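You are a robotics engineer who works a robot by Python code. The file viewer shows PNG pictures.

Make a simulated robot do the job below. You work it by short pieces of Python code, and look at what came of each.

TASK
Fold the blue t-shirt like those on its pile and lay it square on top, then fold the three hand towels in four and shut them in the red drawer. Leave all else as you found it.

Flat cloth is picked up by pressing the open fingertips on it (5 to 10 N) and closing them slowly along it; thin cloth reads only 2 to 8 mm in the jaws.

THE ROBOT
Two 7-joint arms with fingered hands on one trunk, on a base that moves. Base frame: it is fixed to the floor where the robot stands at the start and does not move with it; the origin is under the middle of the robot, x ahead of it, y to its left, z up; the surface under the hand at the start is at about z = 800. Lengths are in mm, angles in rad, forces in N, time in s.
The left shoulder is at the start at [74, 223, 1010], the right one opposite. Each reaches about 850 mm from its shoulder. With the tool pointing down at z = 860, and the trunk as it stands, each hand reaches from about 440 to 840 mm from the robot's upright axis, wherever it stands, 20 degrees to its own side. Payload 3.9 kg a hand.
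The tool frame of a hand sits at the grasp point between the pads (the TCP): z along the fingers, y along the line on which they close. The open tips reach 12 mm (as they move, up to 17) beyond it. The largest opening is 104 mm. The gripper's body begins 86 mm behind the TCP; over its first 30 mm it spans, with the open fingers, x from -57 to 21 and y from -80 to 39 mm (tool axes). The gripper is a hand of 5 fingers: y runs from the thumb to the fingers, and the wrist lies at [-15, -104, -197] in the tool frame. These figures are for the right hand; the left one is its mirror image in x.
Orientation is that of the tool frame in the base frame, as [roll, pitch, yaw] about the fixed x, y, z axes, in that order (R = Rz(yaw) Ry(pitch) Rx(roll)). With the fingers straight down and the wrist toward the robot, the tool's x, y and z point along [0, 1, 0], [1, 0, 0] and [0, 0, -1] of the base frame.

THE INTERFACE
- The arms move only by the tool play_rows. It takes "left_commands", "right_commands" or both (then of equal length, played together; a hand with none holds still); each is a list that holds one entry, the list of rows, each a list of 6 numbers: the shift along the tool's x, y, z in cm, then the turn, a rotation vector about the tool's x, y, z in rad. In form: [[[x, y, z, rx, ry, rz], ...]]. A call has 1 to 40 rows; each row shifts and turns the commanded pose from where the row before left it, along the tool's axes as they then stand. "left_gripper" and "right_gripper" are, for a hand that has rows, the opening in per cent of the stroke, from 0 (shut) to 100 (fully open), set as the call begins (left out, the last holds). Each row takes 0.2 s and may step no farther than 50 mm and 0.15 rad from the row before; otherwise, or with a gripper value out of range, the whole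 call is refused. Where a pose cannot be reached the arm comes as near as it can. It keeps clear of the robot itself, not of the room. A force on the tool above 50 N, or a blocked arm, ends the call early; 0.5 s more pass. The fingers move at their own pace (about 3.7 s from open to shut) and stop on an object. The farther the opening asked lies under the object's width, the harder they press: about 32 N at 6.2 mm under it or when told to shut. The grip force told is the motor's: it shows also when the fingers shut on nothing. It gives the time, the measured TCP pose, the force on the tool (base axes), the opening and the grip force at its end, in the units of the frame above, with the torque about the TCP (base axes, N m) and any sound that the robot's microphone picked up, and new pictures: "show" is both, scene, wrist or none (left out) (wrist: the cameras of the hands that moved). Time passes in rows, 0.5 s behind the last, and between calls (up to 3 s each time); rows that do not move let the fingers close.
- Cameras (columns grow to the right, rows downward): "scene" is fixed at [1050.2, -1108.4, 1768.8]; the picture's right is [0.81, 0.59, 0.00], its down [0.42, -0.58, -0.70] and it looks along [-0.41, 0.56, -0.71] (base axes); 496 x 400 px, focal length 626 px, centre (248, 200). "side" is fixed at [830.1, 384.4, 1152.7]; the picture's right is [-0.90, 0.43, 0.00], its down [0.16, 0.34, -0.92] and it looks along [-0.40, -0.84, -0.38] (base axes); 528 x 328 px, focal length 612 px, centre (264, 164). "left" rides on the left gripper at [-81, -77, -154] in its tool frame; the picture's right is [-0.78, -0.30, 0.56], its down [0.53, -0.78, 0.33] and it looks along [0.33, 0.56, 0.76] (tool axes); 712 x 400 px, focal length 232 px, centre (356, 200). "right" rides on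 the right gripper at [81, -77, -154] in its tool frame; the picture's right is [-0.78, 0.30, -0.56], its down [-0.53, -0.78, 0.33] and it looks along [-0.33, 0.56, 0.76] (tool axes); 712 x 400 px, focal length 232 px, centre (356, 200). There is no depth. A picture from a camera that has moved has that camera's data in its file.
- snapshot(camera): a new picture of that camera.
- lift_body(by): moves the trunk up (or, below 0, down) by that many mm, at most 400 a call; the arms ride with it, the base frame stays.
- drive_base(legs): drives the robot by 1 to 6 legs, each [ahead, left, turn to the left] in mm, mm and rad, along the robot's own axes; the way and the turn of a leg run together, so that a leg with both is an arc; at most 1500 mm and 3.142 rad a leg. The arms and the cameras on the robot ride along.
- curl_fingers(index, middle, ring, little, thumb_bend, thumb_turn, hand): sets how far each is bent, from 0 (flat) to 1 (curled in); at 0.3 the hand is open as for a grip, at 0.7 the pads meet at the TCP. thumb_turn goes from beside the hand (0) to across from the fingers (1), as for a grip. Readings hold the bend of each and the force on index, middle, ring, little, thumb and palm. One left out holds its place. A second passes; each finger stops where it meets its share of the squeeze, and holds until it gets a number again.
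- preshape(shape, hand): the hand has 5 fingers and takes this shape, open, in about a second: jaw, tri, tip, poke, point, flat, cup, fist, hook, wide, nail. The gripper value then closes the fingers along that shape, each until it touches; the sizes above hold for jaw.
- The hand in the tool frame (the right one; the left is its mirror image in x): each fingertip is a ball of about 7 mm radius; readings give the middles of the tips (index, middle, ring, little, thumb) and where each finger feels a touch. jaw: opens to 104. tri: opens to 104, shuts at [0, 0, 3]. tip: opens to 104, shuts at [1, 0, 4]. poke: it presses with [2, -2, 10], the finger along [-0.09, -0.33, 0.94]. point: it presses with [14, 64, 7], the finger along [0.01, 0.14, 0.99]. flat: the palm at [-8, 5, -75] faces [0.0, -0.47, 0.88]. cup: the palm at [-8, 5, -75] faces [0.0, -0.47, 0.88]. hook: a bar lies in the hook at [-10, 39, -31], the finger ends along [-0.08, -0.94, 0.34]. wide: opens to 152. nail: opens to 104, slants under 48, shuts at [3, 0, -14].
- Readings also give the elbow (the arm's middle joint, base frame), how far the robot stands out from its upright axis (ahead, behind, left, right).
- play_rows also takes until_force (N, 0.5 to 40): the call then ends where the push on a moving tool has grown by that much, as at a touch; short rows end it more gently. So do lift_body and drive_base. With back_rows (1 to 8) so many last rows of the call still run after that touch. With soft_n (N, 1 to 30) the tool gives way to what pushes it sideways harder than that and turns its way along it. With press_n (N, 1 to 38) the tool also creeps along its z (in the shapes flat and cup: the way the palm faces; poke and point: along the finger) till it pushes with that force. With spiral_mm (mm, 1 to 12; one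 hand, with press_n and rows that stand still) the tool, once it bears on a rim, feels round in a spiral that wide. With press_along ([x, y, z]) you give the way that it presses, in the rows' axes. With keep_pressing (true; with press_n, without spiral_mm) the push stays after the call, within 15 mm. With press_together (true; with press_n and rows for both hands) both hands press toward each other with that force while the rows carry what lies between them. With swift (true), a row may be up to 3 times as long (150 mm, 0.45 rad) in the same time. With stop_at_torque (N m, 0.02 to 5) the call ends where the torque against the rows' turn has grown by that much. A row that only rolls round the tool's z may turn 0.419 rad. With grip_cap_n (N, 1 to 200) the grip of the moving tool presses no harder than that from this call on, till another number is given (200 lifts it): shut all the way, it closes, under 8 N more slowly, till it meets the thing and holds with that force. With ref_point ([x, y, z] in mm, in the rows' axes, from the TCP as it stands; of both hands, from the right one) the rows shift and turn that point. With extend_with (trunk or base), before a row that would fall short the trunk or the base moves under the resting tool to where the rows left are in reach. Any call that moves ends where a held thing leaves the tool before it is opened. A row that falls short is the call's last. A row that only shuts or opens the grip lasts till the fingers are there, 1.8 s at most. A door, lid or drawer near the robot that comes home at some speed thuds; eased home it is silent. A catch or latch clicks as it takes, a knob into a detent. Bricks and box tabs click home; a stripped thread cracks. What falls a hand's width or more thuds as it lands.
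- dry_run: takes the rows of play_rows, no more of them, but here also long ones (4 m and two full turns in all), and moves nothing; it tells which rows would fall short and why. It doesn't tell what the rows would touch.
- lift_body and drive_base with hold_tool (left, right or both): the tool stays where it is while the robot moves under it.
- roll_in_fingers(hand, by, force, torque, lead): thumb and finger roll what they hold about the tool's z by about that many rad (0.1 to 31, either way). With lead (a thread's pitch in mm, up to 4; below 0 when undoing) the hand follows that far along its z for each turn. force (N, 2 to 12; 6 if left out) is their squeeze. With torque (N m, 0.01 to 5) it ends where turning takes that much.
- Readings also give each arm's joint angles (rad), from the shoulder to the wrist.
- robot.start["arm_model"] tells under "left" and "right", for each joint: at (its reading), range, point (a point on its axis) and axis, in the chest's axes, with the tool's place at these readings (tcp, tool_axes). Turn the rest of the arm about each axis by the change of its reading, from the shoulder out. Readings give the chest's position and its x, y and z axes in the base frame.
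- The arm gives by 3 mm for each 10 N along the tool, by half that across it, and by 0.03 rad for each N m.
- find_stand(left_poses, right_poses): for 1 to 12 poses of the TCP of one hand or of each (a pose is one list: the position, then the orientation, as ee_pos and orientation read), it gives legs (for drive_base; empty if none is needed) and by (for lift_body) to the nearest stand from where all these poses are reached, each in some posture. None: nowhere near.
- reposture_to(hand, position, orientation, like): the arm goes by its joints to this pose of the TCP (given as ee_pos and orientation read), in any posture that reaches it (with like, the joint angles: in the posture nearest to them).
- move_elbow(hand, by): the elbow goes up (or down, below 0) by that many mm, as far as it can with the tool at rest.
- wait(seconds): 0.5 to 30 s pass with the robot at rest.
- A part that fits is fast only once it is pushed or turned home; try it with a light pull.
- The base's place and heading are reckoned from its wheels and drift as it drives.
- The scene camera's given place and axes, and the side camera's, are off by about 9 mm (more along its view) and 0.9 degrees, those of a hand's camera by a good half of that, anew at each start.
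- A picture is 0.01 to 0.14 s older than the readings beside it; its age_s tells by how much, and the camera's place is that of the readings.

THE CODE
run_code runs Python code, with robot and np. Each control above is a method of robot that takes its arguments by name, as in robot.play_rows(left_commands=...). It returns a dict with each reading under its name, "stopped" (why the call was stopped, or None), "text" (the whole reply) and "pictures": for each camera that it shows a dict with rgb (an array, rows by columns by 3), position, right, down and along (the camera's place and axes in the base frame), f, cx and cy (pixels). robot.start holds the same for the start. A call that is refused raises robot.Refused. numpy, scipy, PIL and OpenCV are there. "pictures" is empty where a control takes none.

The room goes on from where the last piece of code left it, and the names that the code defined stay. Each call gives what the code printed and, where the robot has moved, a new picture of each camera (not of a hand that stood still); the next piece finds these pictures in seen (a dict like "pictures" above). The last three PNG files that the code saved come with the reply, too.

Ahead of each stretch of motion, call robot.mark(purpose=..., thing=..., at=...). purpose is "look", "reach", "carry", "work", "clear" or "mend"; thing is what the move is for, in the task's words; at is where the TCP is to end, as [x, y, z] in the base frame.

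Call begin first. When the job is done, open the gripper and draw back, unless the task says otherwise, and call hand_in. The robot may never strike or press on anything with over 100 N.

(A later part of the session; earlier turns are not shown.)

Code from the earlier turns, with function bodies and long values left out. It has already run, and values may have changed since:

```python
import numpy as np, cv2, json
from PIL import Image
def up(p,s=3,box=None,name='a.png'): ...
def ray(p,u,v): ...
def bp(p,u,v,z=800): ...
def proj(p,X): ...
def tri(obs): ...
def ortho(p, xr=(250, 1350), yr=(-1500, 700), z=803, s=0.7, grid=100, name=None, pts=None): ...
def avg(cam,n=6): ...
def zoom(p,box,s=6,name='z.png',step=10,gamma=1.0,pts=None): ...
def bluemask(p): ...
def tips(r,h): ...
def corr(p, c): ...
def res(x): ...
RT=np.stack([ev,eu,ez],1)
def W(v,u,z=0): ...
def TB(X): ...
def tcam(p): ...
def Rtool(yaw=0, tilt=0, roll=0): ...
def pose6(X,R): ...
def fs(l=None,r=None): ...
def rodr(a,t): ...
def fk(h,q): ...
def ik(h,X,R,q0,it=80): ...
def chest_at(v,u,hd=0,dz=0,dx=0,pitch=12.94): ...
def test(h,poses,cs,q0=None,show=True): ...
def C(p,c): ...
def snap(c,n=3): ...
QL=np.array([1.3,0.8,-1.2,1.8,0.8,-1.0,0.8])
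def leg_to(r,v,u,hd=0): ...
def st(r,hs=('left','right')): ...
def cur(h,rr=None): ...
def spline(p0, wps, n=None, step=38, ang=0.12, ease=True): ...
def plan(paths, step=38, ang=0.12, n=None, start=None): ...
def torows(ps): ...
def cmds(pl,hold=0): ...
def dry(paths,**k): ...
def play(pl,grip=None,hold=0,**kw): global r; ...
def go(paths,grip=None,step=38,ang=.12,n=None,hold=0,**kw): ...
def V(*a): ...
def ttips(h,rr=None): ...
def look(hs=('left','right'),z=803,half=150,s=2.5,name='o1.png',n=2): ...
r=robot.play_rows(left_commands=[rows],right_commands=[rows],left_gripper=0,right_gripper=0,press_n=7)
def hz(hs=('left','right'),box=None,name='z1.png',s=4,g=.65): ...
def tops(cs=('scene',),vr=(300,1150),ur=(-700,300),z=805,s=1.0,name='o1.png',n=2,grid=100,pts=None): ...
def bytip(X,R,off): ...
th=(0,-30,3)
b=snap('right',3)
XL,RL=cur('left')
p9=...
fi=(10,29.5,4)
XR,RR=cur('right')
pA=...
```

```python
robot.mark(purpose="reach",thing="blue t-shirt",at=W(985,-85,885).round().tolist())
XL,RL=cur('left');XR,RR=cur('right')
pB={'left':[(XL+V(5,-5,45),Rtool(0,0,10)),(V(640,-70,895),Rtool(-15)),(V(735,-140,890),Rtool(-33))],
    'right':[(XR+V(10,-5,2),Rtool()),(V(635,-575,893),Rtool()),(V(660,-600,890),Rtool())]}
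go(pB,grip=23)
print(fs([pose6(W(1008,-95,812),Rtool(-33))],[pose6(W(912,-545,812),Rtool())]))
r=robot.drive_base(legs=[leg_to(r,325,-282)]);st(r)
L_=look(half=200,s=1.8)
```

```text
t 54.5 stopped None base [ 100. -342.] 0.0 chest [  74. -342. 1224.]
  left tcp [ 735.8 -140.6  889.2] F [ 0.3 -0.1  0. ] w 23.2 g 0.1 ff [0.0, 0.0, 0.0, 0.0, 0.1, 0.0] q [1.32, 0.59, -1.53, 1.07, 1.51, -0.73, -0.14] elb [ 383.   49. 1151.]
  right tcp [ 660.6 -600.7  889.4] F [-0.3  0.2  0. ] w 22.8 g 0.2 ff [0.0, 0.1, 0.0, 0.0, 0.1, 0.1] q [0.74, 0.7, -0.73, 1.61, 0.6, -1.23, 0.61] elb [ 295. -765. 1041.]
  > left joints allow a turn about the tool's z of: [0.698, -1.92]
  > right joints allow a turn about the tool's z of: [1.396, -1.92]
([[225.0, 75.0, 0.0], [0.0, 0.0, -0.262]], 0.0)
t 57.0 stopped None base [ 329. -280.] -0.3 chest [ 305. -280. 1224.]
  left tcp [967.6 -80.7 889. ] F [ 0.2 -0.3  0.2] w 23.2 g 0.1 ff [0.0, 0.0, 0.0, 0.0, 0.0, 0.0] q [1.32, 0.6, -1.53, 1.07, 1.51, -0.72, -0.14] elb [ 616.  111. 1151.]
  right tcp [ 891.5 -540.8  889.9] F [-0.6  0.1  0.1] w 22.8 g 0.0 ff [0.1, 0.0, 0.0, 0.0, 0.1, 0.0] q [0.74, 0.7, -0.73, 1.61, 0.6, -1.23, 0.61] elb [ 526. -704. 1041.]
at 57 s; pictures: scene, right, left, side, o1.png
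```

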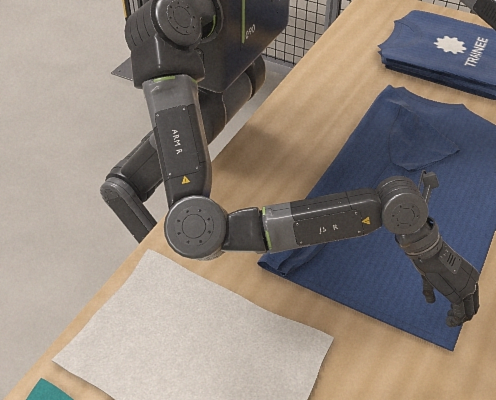

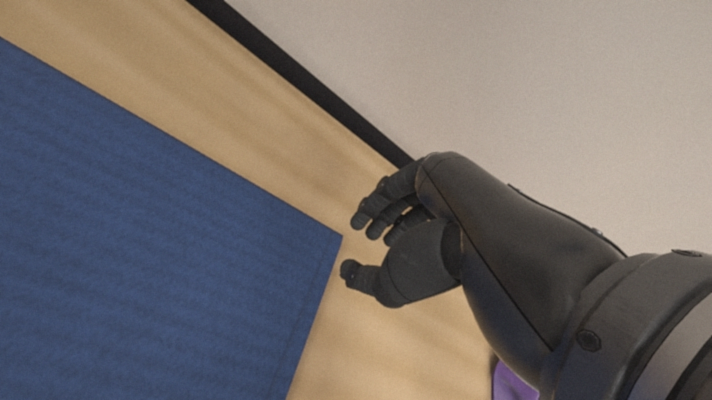

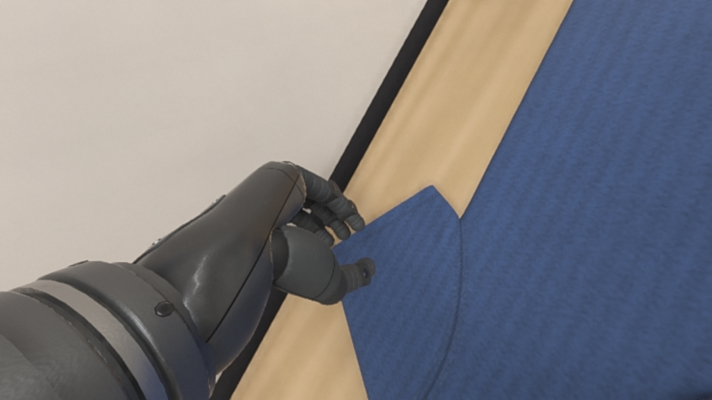

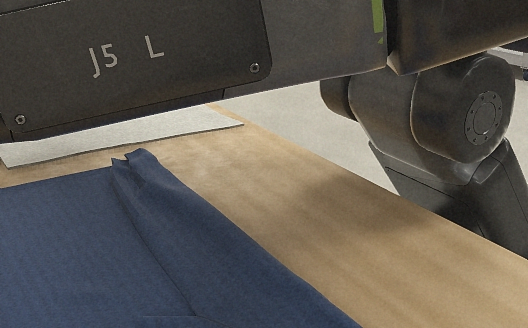

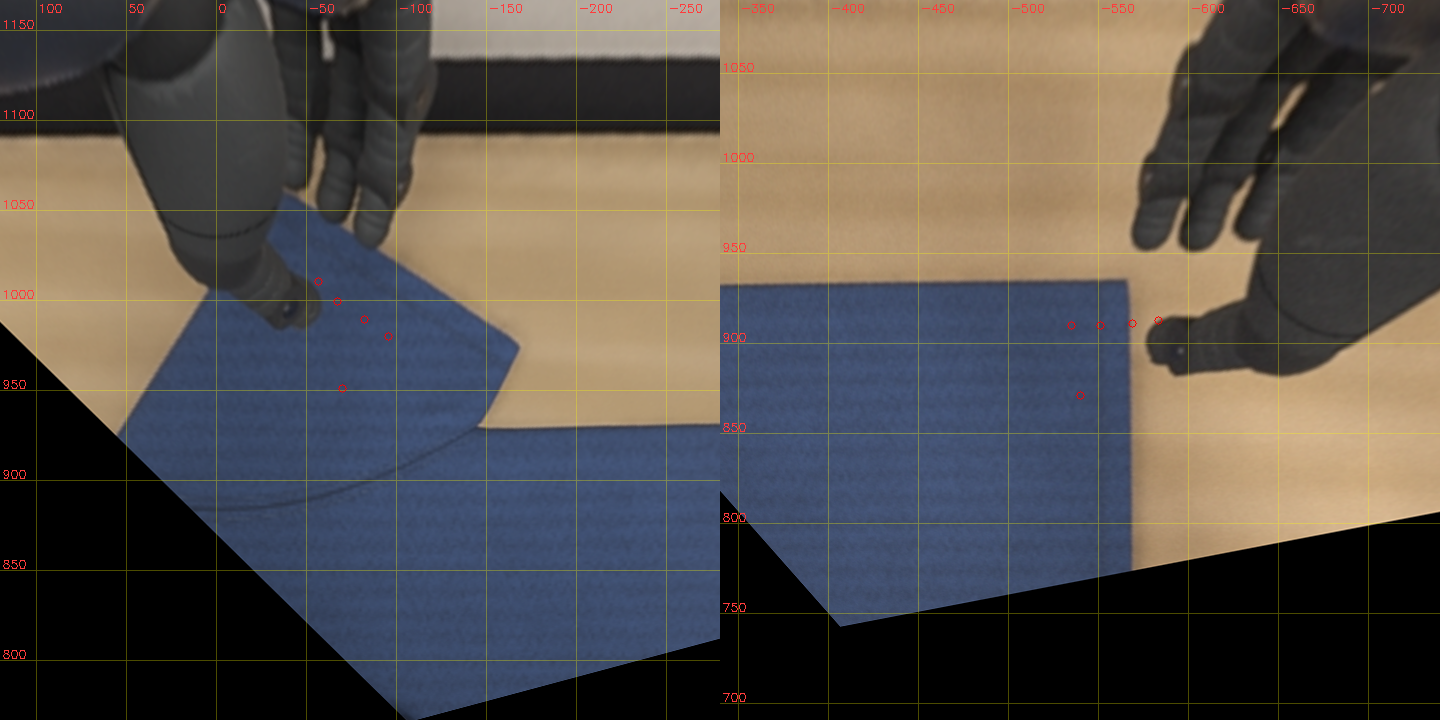

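```python
def press_at(T,z=826,n=None,hold=8,f=7,via=None,grip=None,step=30):
    # T: {hand:(v,u,R)}
    paths={h:((via or {}).get(h,[])+[(V(t[0],t[1],z+14),t[2]),(V(t[0],t[1],z),t[2])]) for h,t in T.items()}
    go(paths,step=step,grip=grip)
def press(hs,f=7,n=8):
    global r
    r=robot.play_rows(**{h+'_commands':[[[0.]*6]*n] for h in hs},press_n=f);st(r,hs)
def shut(sh,f=7,n=4,hold=3):
    global r
    kw={}
    for h,d in sh.items():
        d=np.array([0,d,0.]) if np.isscalar(d) else np.array(d,float)
        kw[h+'_commands']=[[[float(a) for a in d/10/n]+[0,0,0]]*n+[[0.]*6]*hold];kw[h+'_gripper']=0
    r=robot.play_rows(**kw,press_n=f);st(r,list(sh))
robot.mark(purpose="reach",thing="blue t-shirt",at=W(996,-93,813).round().tolist())
press_at({'left':(996.5,-93,Rtool(-33)),'right':(911.5,-546,Rtool())},z=821)
press(['left','right'],n=6)
print(ttips('left').round(1),ttips('right').round(1))
L_=look(half=100,s=3.5,name='o2.png')
shut({'left':-10,'right':-10})
hz()
```

```text
t 58.7 stopped None base [ 329. -280.] -0.3 chest [ 306. -280. 1224.]
  left tcp [996.5 -92.8 821.2] F [0.1 0.1 0.1] w 23.2 g 0.1 ff [0.0, 0.1, 0.0, 0.1, 0.1, 0.0] q [1.2, 0.37, -1.44, 0.66, 1.62, -0.68, -0.43] elb [ 633.   43. 1110.]
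  right tcp [ 912.1 -545.2  821.4] F [0.1 0.4 0.1] w 22.8 g 0.2 ff [0.0, 0.0, 0.0, 0.0, 0.0, 0.0] q [0.7, 0.62, -0.76, 1.4, 0.54, -1.04, 0.55] elb [ 529. -682. 1021.]
  > left joints allow a turn about the tool's z of: [0.0, 0.0]
  > right joints allow a turn about the tool's z of: [1.92, -1.396]
t 60.4 stopped None base [ 329. -280.] -0.3 chest [ 303. -280. 1225.]
  left tcp [997.1 -93.2 812.1] F [-0.3 -0.2  7.4] w 23.7 g 0.0 ff [0.1, 0.0, 0.0, 0.0, 0.1, 0.0] q [1.18, 0.34, -1.41, 0.6, 1.64, -0.67, -0.49] elb [ 634.   33. 1104.]
  right tcp [ 912.5 -545.2  813.1] F [-1.  -0.2  8.5] w 24.4 g 0.0 ff [0.0, 0.1, 0.0, 0.1, 0.0, 0.0] q [0.69, 0.6, -0.76, 1.36, 0.54, -1.02, 0.54] elb [ 529. -678. 1018.]
  > left joints allow a turn about the tool's z of: [0.0, 0.0]
  > right joints allow a turn about the tool's z of: [1.745, -1.396]
[[1008.7 -108.   808.5]
 [1019.   -94.7  808.2]
 [1028.9  -79.7  811.4]
 [1039.8  -69.4  824.6]
 [ 980.3  -82.7  809.3]] [[ 931.2 -539.4  808.8]
 [ 931.7 -556.3  810. ]
 [ 932.3 -573.6  813.1]
 [ 933.9 -588.   825.4]
 [ 892.6 -544.5  810.6]]
t 62.3 stopped None base [ 329. -280.] -0.3 chest [ 303. -280. 1224.]
  left tcp [989.2 -88.  812.9] F [-1.  -0.4  7.6] w 0.0 g 32.0 ff [0.0, 0.0, 0.0, 0.0, 0.0, 0.0] q [1.18, 0.39, -1.43, 0.69, 1.61, -0.66, -0.43] elb [ 629.   50. 1104.]
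  right tcp [ 901.8 -545.2  813.5] F [-1.1 -0.3  5.8] w 0.0 g 32.0 ff [0.0, 0.0, 0.0, 0.0, 0.0, 0.0] q [0.66, 0.63, -0.75, 1.42, 0.53, -1.03, 0.56] elb [ 520. -685. 1017.]
  > left joints allow a turn about the tool's z of: [0.175, 0.0]
  > right joints allow a turn about the tool's z of: [1.92, -1.571]
at 63 s; pictures: scene, right, left, side, o2.png, z1.png
```

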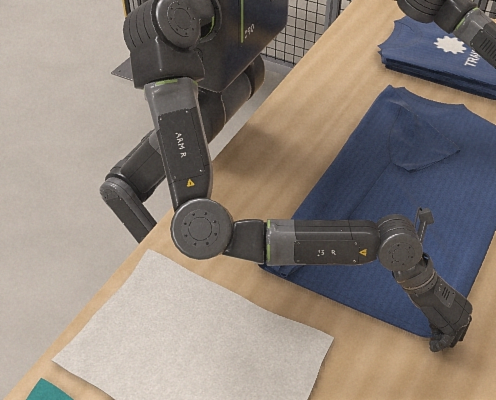

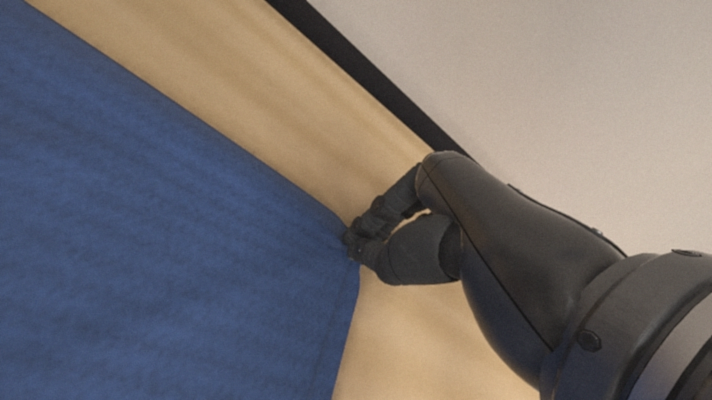

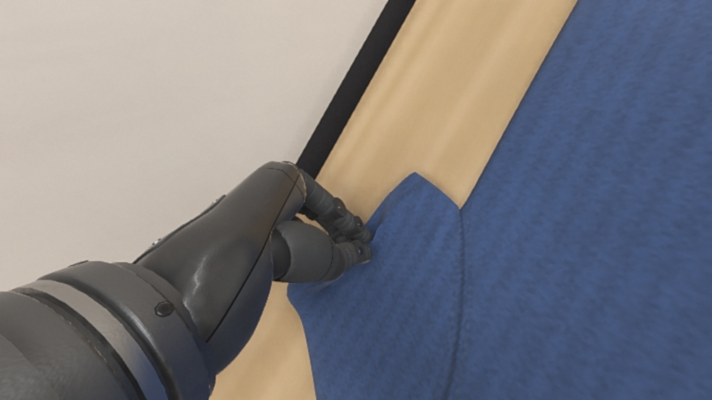

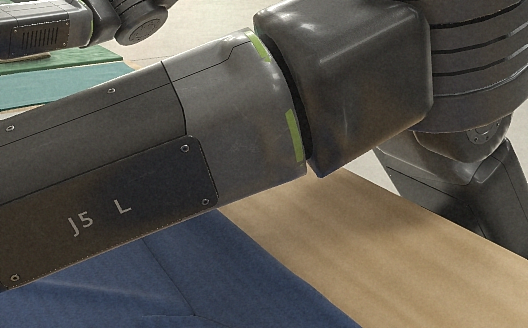

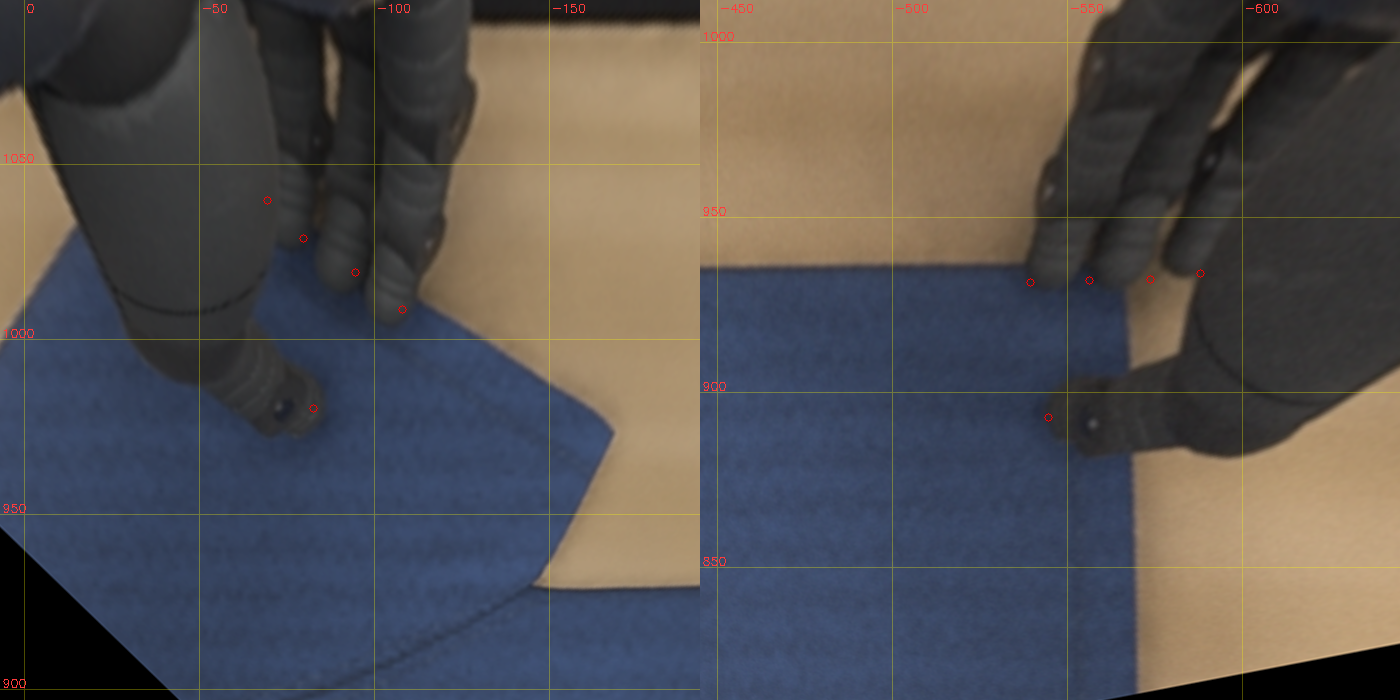

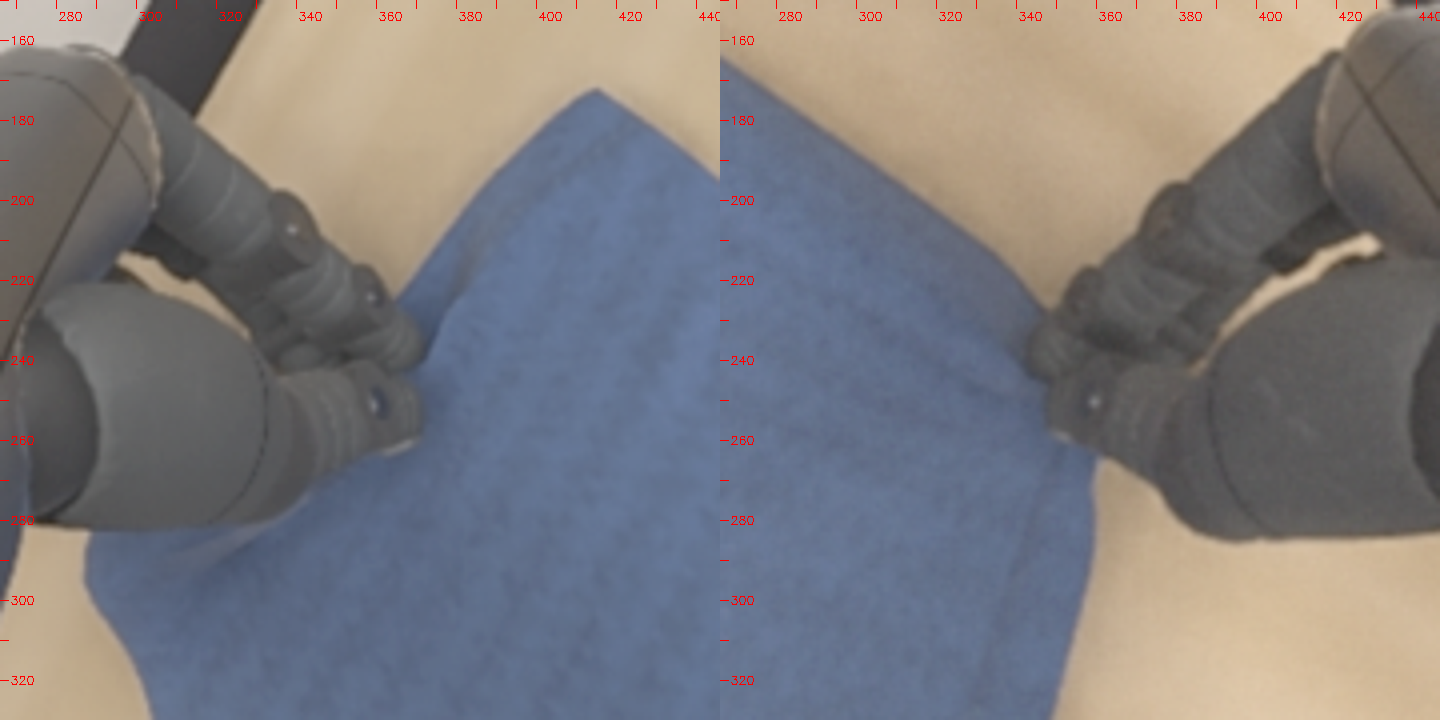

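```python
robot.mark(purpose="work",thing="blue t-shirt",at=W(683,-88,828).round().tolist())
p1={'left':[(V(962,-88,866),Rtool(-28)),(V(905,-88,922),Rtool(-15,0,-3)),(V(831,-88,960),Rtool(0,0,-8))],
    'right':[(V(888,-545,841),Rtool(0,0,-2)),(V(860,-545,866),Rtool(0,0,-6)),(V(825,-545,883),Rtool(0,0,-12))]}
p2={'left':[(V(750,-88,912),Rtool(13,0,-18)),(V(683,-88,832),Rtool(27,0,-28))],
    'right':[(V(785,-545,860),Rtool(0,0,-22)),(V(755,-545,828),Rtool(0,0,-30))]}
dry({h:p1[h]+p2[h] for h in p1},step=25)
go(p1,step=25)
```

```text
19 rows: every row is in reach
left fingertips at the last pose, as now bent (base frame): [[698.0, -2.0, 826.0], [686.0, 9.0, 825.0], [671.0, 22.0, 827.0], [661.0, 32.0, 839.0], [684.0, -4.0, 820.0]]
right fingertips at the last pose, as now bent (base frame): [[822.0, -439.0, 822.0], [824.0, -456.0, 823.0], [821.0, -475.0, 824.0], [819.0, -490.0, 836.0], [815.0, -447.0, 820.0]]
t 65.8 stopped None base [ 329. -280.] -0.3 chest [ 304. -280. 1225.]
  left tcp [830.1 -87.7 954.2] F [ 0.3 -0.6  0.3] w 0.0 g 31.8 ff [0.0, 0.1, 0.0, 0.0, 0.0, 0.0] q [1.29, 0.92, -1.52, 2.03, 0.58, -1.2, 1.3] elb [ 550.  191. 1164.]
  right tcp [ 825.  -544.8  879.8] F [-0.4  0.5 -0.3] w 0.0 g 31.7 ff [0.0, 0.0, 0.1, 0.0, 0.0, 0.0] q [0.4, 0.86, -0.63, 1.96, 0.34, -1.07, 0.82] elb [ 442. -743. 1025.]
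  > left joints allow a turn about the tool's z of: [3.84, -1.92]
  > right joints allow a turn about the tool's z of: [2.094, -3.665]
at 66 s; pictures: scene, right, left, side
```

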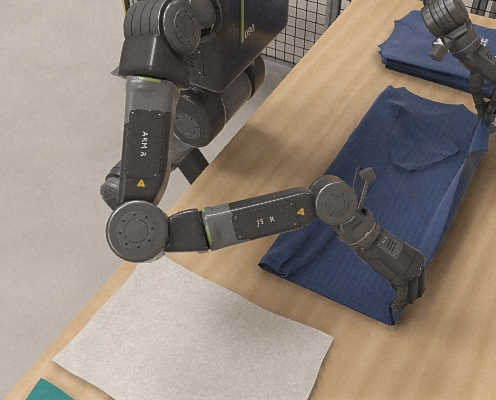

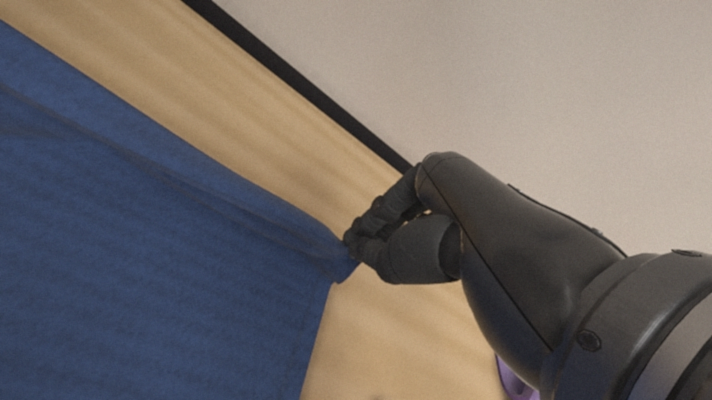

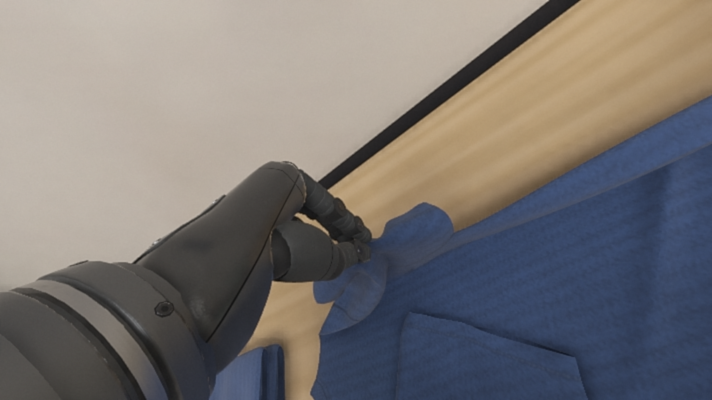

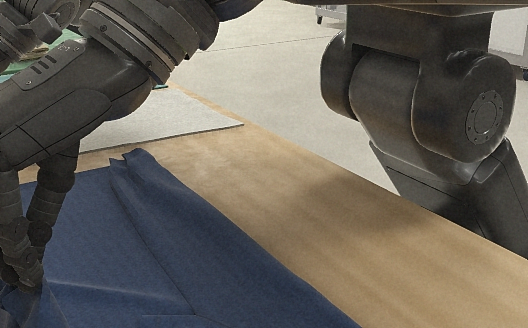

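```python
go(p2,step=22,ang=.09)
L_=tops(('scene',),s=1.3)
Image.fromarray(np.hstack([zoom(avg('left',2),(250,50,600,400),2,None,gamma=.6),zoom(avg('right',2),(110,50,460,400),2,None,gamma=.6)])).save('z2.png')
```

```text
t 73.6 stopped None base [ 329. -280.] -0.3 chest [ 303. -281. 1224.]
  left tcp [683.  -87.2 833.2] F [-0.6 -1.2  1. ] w 0.0 g 32.5 ff [0.0, 0.0, 0.1, 0.0, 0.1, 0.0] q [0.78, 0.7, -1.8, 2.17, -0.37, -1.96, 2.0] elb [ 523.  137. 1031.]
  right tcp [ 755.8 -545.9  827.1] F [-0.2  0.5  0.5] w 0.0 g 31.9 ff [0.1, 0.0, 0.0, 0.0, 0.0, 0.0] q [-0.15, 0.81, -0.46, 2.05, -0.45, -0.7, 1.23] elb [ 323. -735.  993.]
  > left joints allow a turn about the tool's z of: [2.094, -1.396]
  > right joints allow a turn about the tool's z of: [1.745, -1.047]
at 78 s; pictures: scene, right, left, side, o1.png, z2.png
```

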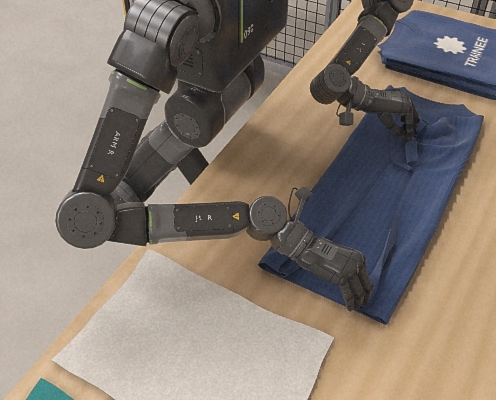

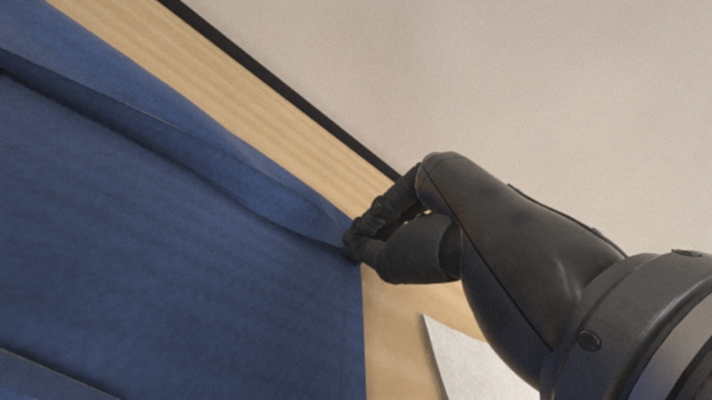

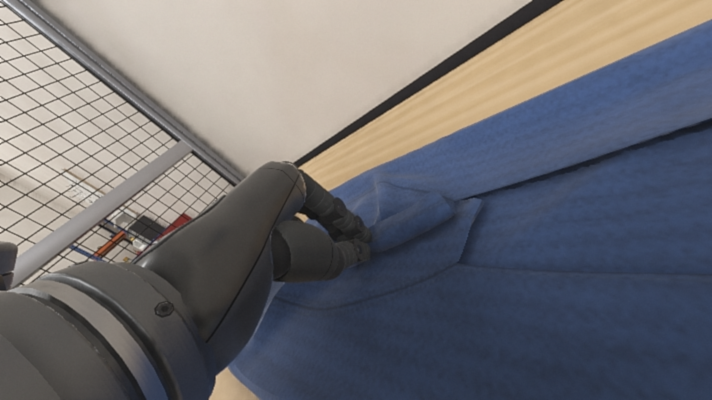

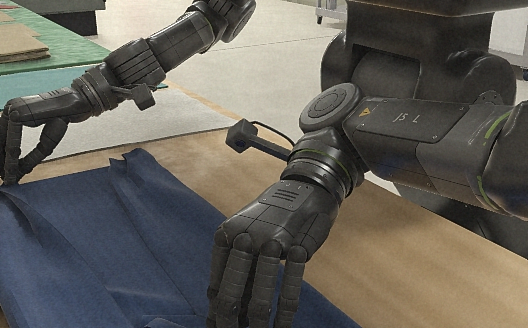

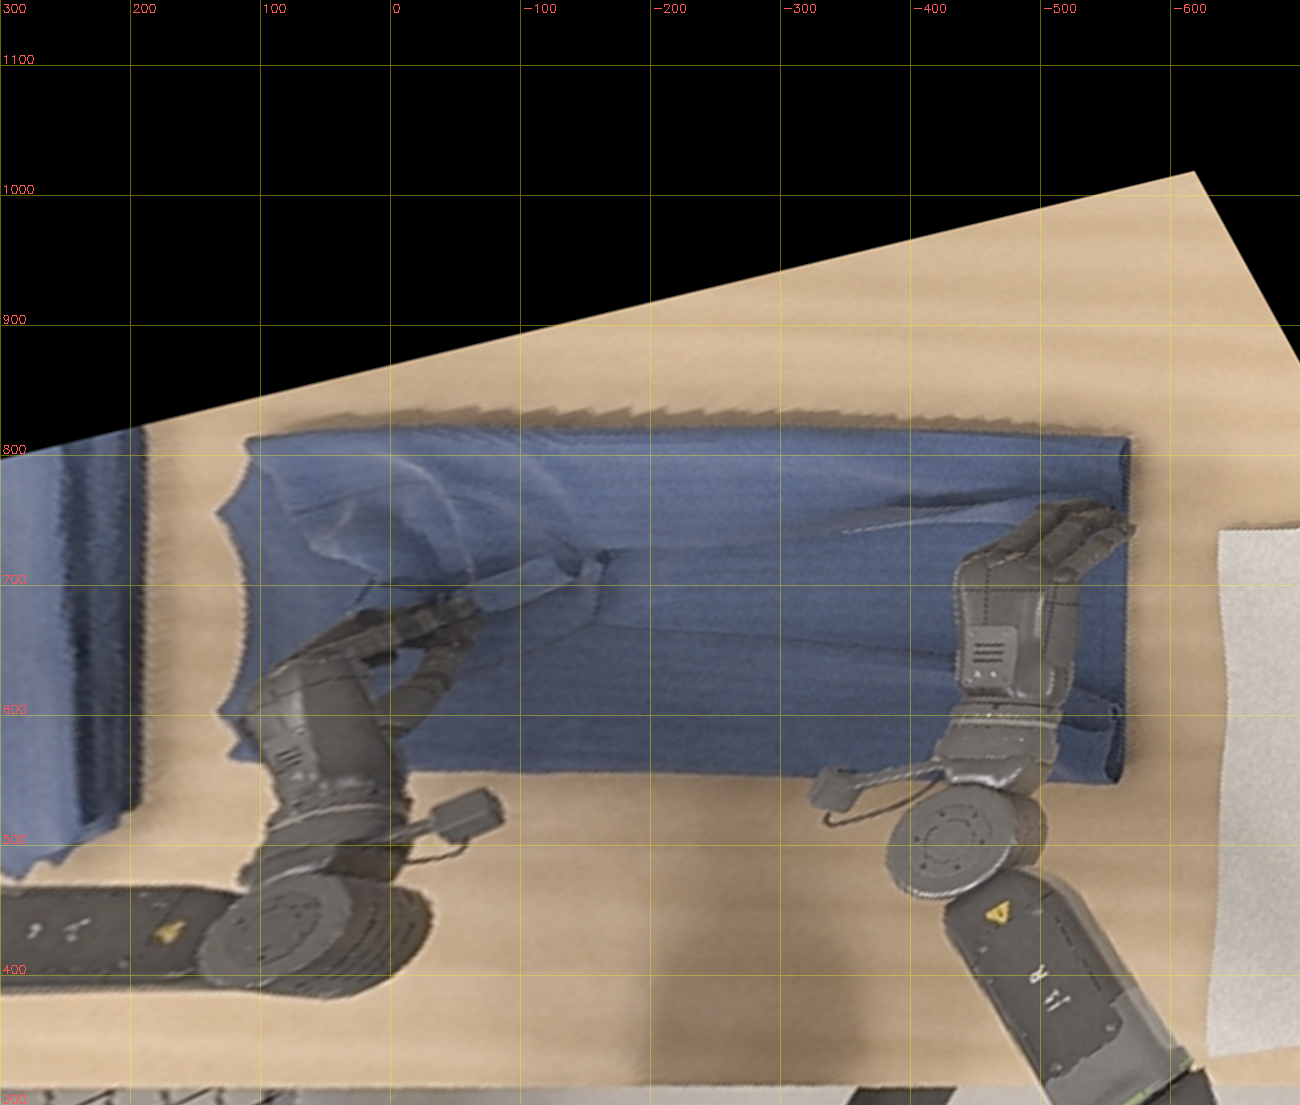

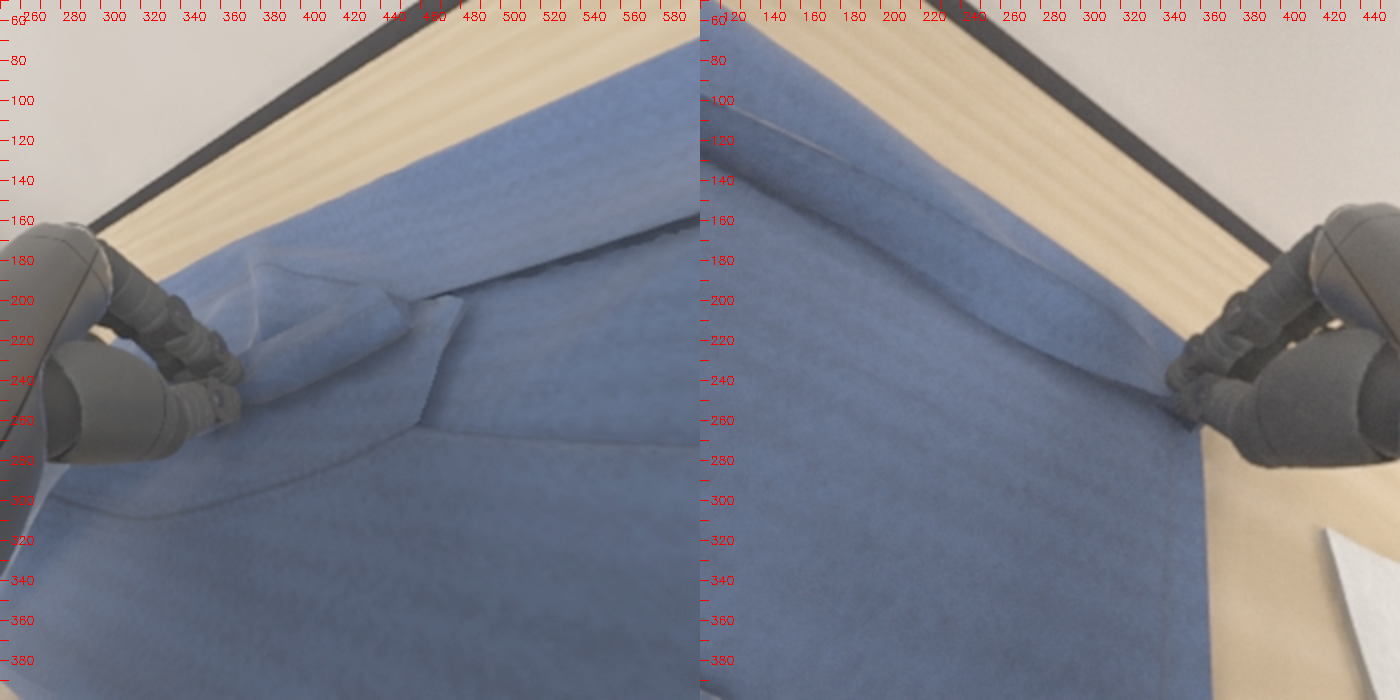

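```python
robot.mark(purpose="clear",thing="blue t-shirt",at=W(660,-98,832).round().tolist())
fL=(5,25,4);fR=(-5,25,4)
p3={'left':[(V(675,-90,835),Rtool(25,0,-14)),bytip((682,-84,829),Rtool(22,0,4),fL)],
    'right':[(V(748,-546,830),Rtool(0,0,-15)),bytip((755,-550,825),Rtool(0,0,4),fR)]}
go(p3,n=6,grip=35)
L_=tops(('scene',),s=1.3)
Image.fromarray(np.hstack([zoom(avg('left',2),(250,50,600,400),2,None,gamma=.6),zoom(avg('right',2),(110,50,460,400),2,None,gamma=.6)])).save('z2.png')
zoom(avg('scene',3),(330,90,496,340),5,'z1.png',gamma=.6)
```

```text
t 79.7 stopped None base [ 329. -280.] -0.3 chest [ 303. -280. 1225.]
  left tcp [661.8 -97.8 834.6] F [0.2 0.3 0.4] w 38.2 g 0.1 ff [0.1, 0.0, 0.0, 0.0, 0.1, 0.1] q [0.88, 0.86, -1.55, 2.28, 0.33, -1.65, 1.83] elb [ 519.  177. 1077.]
  right tcp [ 730.3 -544.3  831.1] F [-0.1  0.1  0.4] w 37.5 g 0.1 ff [0.0, 0.0, 0.0, 0.1, 0.0, 0.0] q [0.29, 0.94, -0.66, 2.07, 0.47, -1.21, 0.86] elb [ 413. -761. 1035.]
  > left joints allow a turn about the tool's z of: [1.396, -1.047]
  > right joints allow a turn about the tool's z of: [1.047, -3.84]
at 80 s; pictures: scene, right, left, side, o1.png, z2.png, z1.png
```

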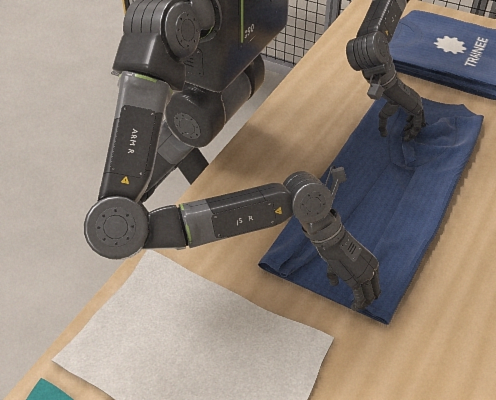

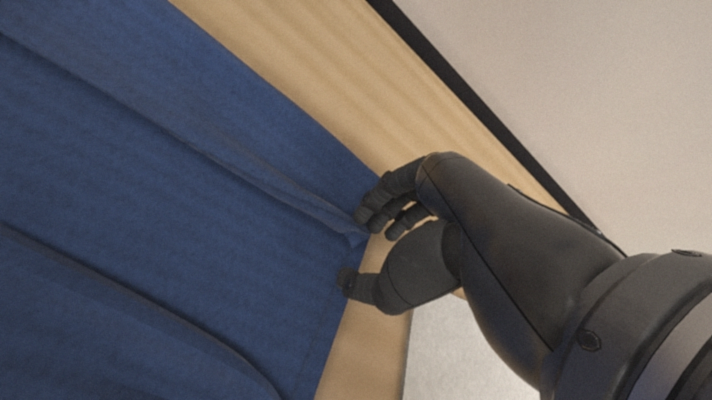

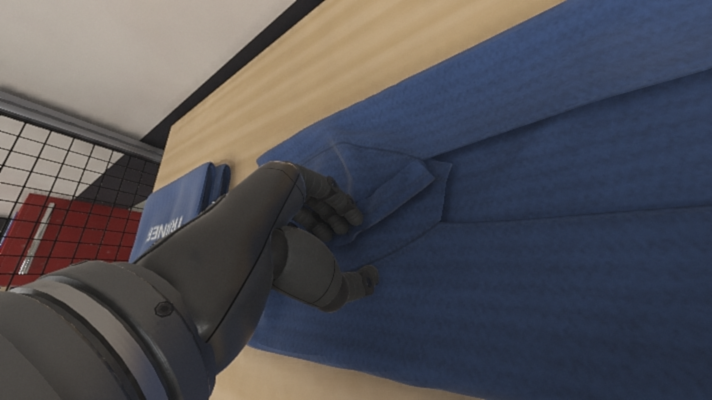

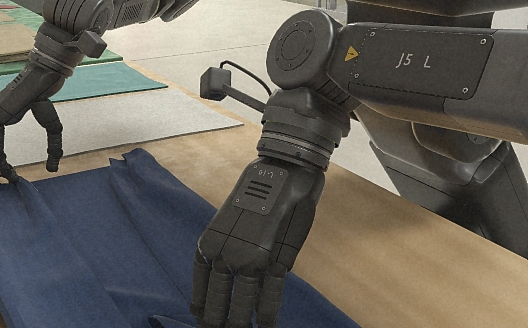

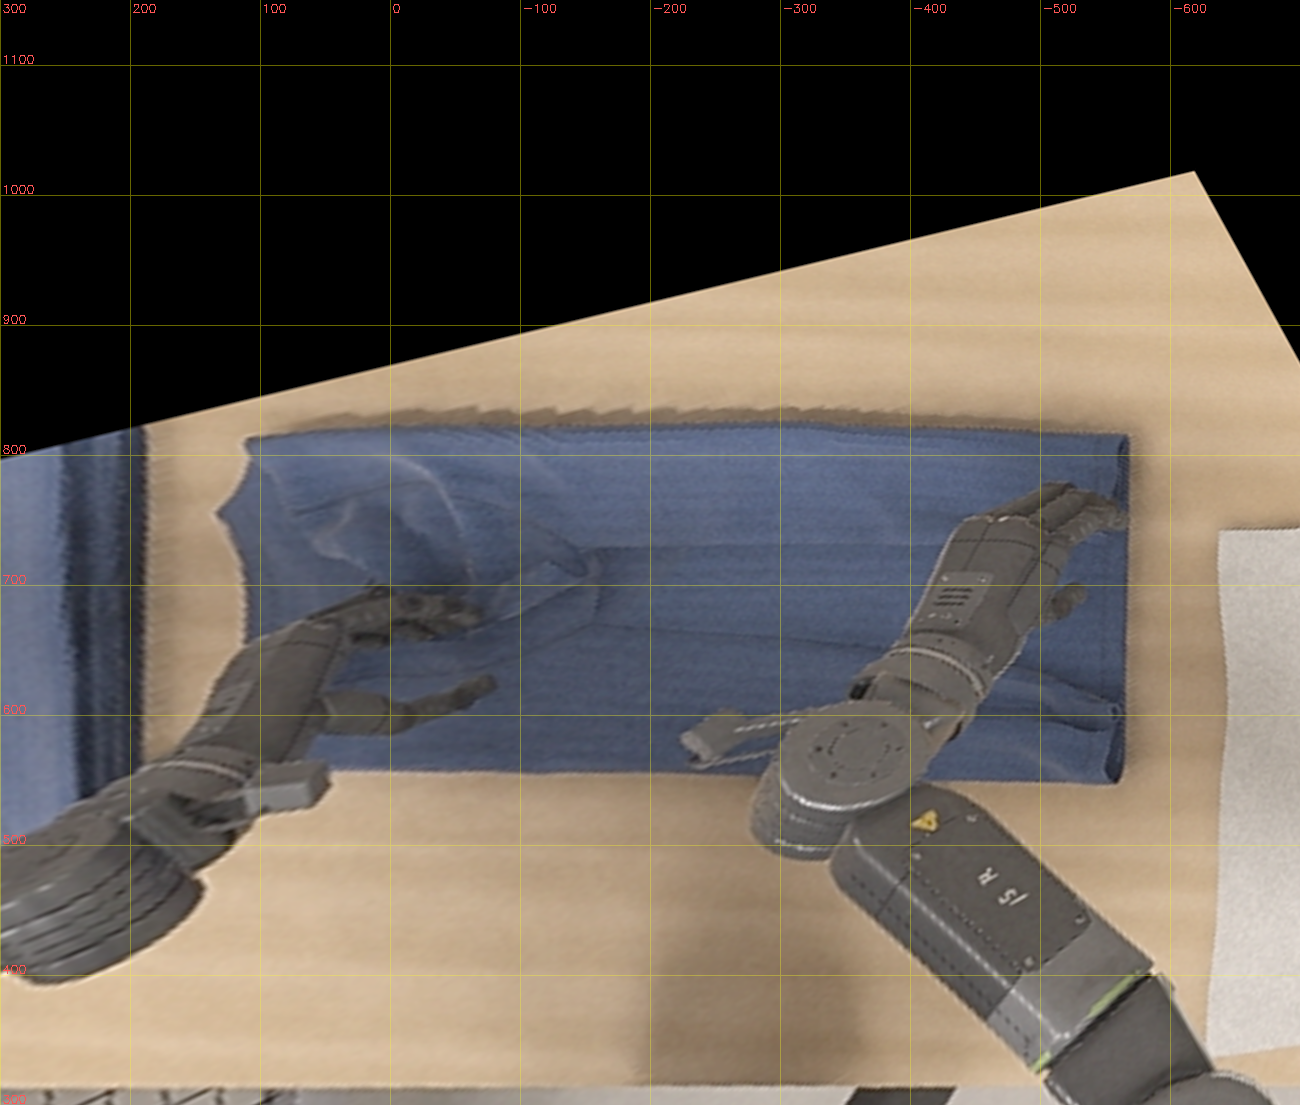

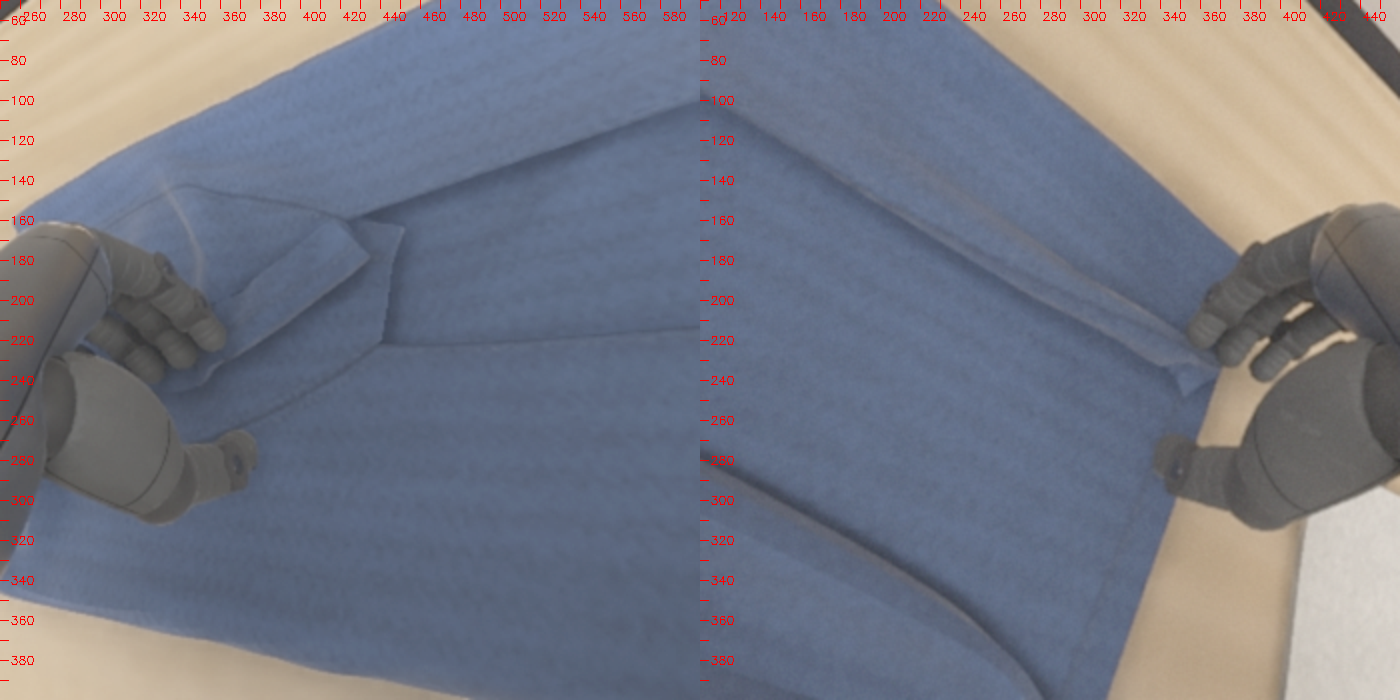

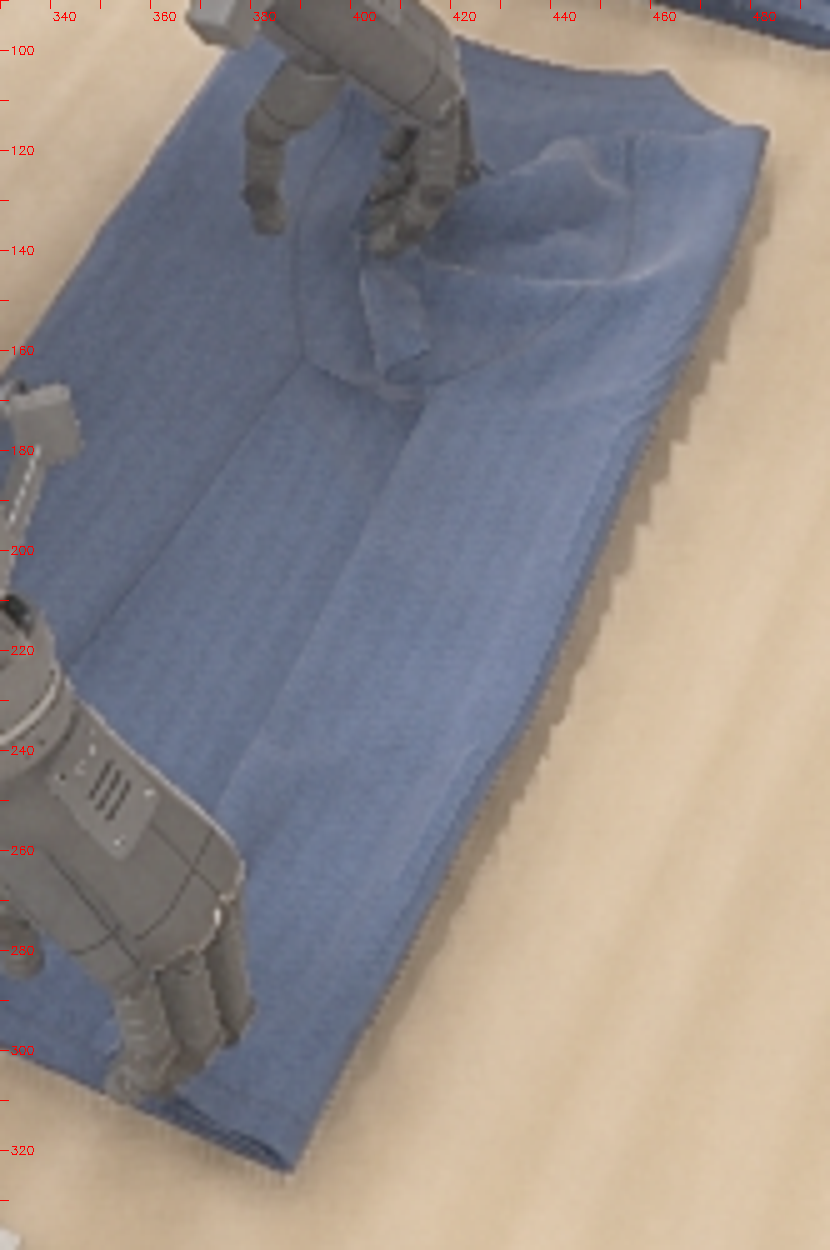

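```python
import itertools
def cs_hi(v,u,hd): return chest_at(v,u,hd,207.5,-61.7,.65)
def feas(h,poses,cs,q0=QL):
    c,Rc=cs;q=q0;worst=0;qs=[];el=[]
    for X,R in poses:
        q,ep,er,pts=ik(h,Rc.T@(W(*X)-c),Rc.T@R,q,50);worst=max(worst,ep+er*300);qs.append(q);el.append(TB(c+Rc@pts[3]))
    return worst,np.array(qs),np.array(el)
print(Rtool(0,8)[:,2]@RT)
seq=[(-540,815,0),(-400,970,0),(-230,1090,10),(-70,970,18),(53,835,25),(85,818,0)]
def posesB(h,seq,yaw=90): return [(V(580 if h=='left' else 790,u,z),Rtool(yaw,0,rl)) for u,z,rl in seq]
for hd in (0,20,40,60):
  for v0 in (180,280):
    for u0 in (-750,-650,-550,-450,-350,-250,-150):
        cs=cs_hi(v0,u0,hd)
        o=[''.join('+' if feas(h,[p],cs)[0]<3 else '.' for p in posesB(h,seq)) for h in ('left','right')]
        print(hd,v0,u0,o)
```

```text
[ 4.89071713e-18  1.39173101e-01 -9.90268069e-01]
0 180 -750 ['++++..', '......']
0 180 -650 ['++++++', '......']
0 180 -550 ['+.++++', '......']
0 180 -450 ['.+++++', '......']
0 180 -350 ['.+++++', '.+....']
0 180 -250 ['..++++', '.+....']
0 180 -150 ['..++++', '.++...']
0 280 -750 ['.+++.+', '......']
0 280 -650 ['..++++', '+.....']
0 280 -550 ['..++++', '++....']
0 280 -450 ['..++++', '++....']
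0 280 -350 ['..++++', '+++...']
0 280 -250 ['..+.++', '+++...']
0 280 -150 ['..+.+.', '++++..']
20 180 -750 ['++++..', '......']
20 180 -650 ['++++..', '+.....']
20 180 -550 ['.+++++', '++....']
20 180 -450 ['.+++++', '++....']
20 180 -350 ['..++++', '+++...']
20 180 -250 ['..++++', '+++...']
20 180 -150 ['...+++', '.+++..']
20 280 -750 ['++++..', '++....']
20 280 -650 ['.+++++', '++....']
20 280 -550 ['..++++', '++....']
20 280 -450 ['..++++', '+++...']
20 280 -350 ['..++++', '++++..']
20 280 -250 ['..++++', '++++..']
20 280 -150 ['....++', '++++++']
40 180 -750 ['+++...', '++....']
40 180 -650 ['.+++..', '++....']
40 180 -550 ['.+++..', '+++...']
40 180 -450 ['..++++', '+++...']
40 180 -350 ['..++++', '++++..']
40 180 -250 ['...+++', '++++..']
40 180 -150 ['...+++', '.+++++']
40 280 -750 ['++++..', '++....']
40 280 -650 ['++++..', '++....']
40 280 -550 ['.+++++', '+++...']
40 280 -450 ['..++++', '++++..']
40 280 -350 ['..++++', '++++..']
40 280 -250 ['...+++', '++++++']
40 280 -150 ['...+++', '++++++']
60 180 -750 ['......', '++....']
60 180 -650 ['......', '+++...']
60 180 -550 ['......', '+++...']
60 180 -450 ['......', '++++..']
60 180 -350 ['......', '++++..']
60 180 -250 ['......', '++++++']
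60 180 -150 ['......', '++++++']
60 280 -750 ['+++...', '++....']
60 280 -650 ['.+++..', '+++...']
60 280 -550 ['..++..', '++++..']
60 280 -450 ['..++++', '++++..']
60 280 -350 ['...+++', '++++++']
60 280 -250 ['...+++', '++++++']
60 280 -150 ['....++', '++++++']
at 80 s; pictures: none, as the robot has not moved
```

```python
def posesL(seq): return [(V(580,u,z),Rtool(-90,0,-rl)) for u,z,rl in seq]
seq=[(-540,815,0),(-400,970,0),(-230,1090,10),(-70,970,18),(53,835,20)]
for hd in (0,10,20):
  for v0 in (280,329):
    for u0 in (-280,-230,-180,-130):
        cs=cs_hi(v0,u0,hd)
        o=[''.join('+' if feas('left',[p],cs)[0]<3 else '.' for p in posesL(seq)),''.join('+' if feas('right',[p],cs)[0]<3 else '.' for p in posesB('right',seq)),
           ''.join('+' if feas(h,posesB(h,[(85,818,0)]),cs)[0]<3 else '.' for h in ('left','right'))]
        print(hd,v0,u0,o)
print('left far, right near')
for hd in (0,-10):
  for v0 in (280,329):
    for u0 in (-380,-330,-280):
        cs=cs_hi(v0,u0,hd)
        o=[''.join('+' if feas('left',[(V(790,u,z),Rtool(-90,0,-rl))],cs)[0]<3 else '.' for u,z,rl in seq),''.join('+' if feas('right',[(V(580,u,z),Rtool(90,0,rl))],cs)[0]<3 else '.' for u,z,rl in seq)]
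        print(hd,v0,u0,o)
```

```text
0 280 -280 ['+++++', '+++..', '+.']
0 280 -230 ['+++++', '++++.', '+.']
0 280 -180 ['.++++', '++++.', '+.']
0 280 -130 ['.++++', '++++.', '..']
0 329 -280 ['+++++', '++++.', '+.']
0 329 -230 ['+++++', '++++.', '+.']
0 329 -180 ['.++++', '++++.', '..']
0 329 -130 ['.++++', '++++.', '.+']
10 280 -280 ['+++++', '++++.', '+.']
10 280 -230 ['.++++', '++++.', '+.']
10 280 -180 ['.++++', '++++.', '+.']
10 280 -130 ['.++++', '+++++', '++']
10 329 -280 ['+++++', '++++.', '+.']
10 329 -230 ['.++++', '++++.', '+.']
10 329 -180 ['.++++', '+++++', '++']
10 329 -130 ['.++++', '+++++', '.+']
20 280 -280 ['.++++', '++++.', '+.']
20 280 -230 ['.++++', '++++.', '+.']
20 280 -180 ['..+++', '+++++', '++']
20 280 -130 ['..+++', '+++++', '++']
20 329 -280 ['.++++', '++++.', '+.']
20 329 -230 ['.++++', '+++++', '++']
20 329 -180 ['.++++', '+++++', '++']
20 329 -130 ['..+++', '+++++', '.+']
left far, right near
0 280 -380 ['++++.', '+++..']
0 280 -330 ['.+++.', '+++..']
0 280 -280 ['.++++', '++++.']
0 329 -380 ['++++.', '+++..']
0 329 -330 ['+++++', '+++..']
0 329 -280 ['.++++', '++++.']
-10 280 -380 ['++++.', '+++..']
-10 280 -330 ['+++++', '+++..']
-10 280 -280 ['.++++', '+++..']
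-10 329 -380 ['+++++', '+++..']
-10 329 -330 ['+++++', '+++..']
-10 329 -280 ['+++++', '+++..']
at 80 s; pictures: none, as the robot has not moved
```

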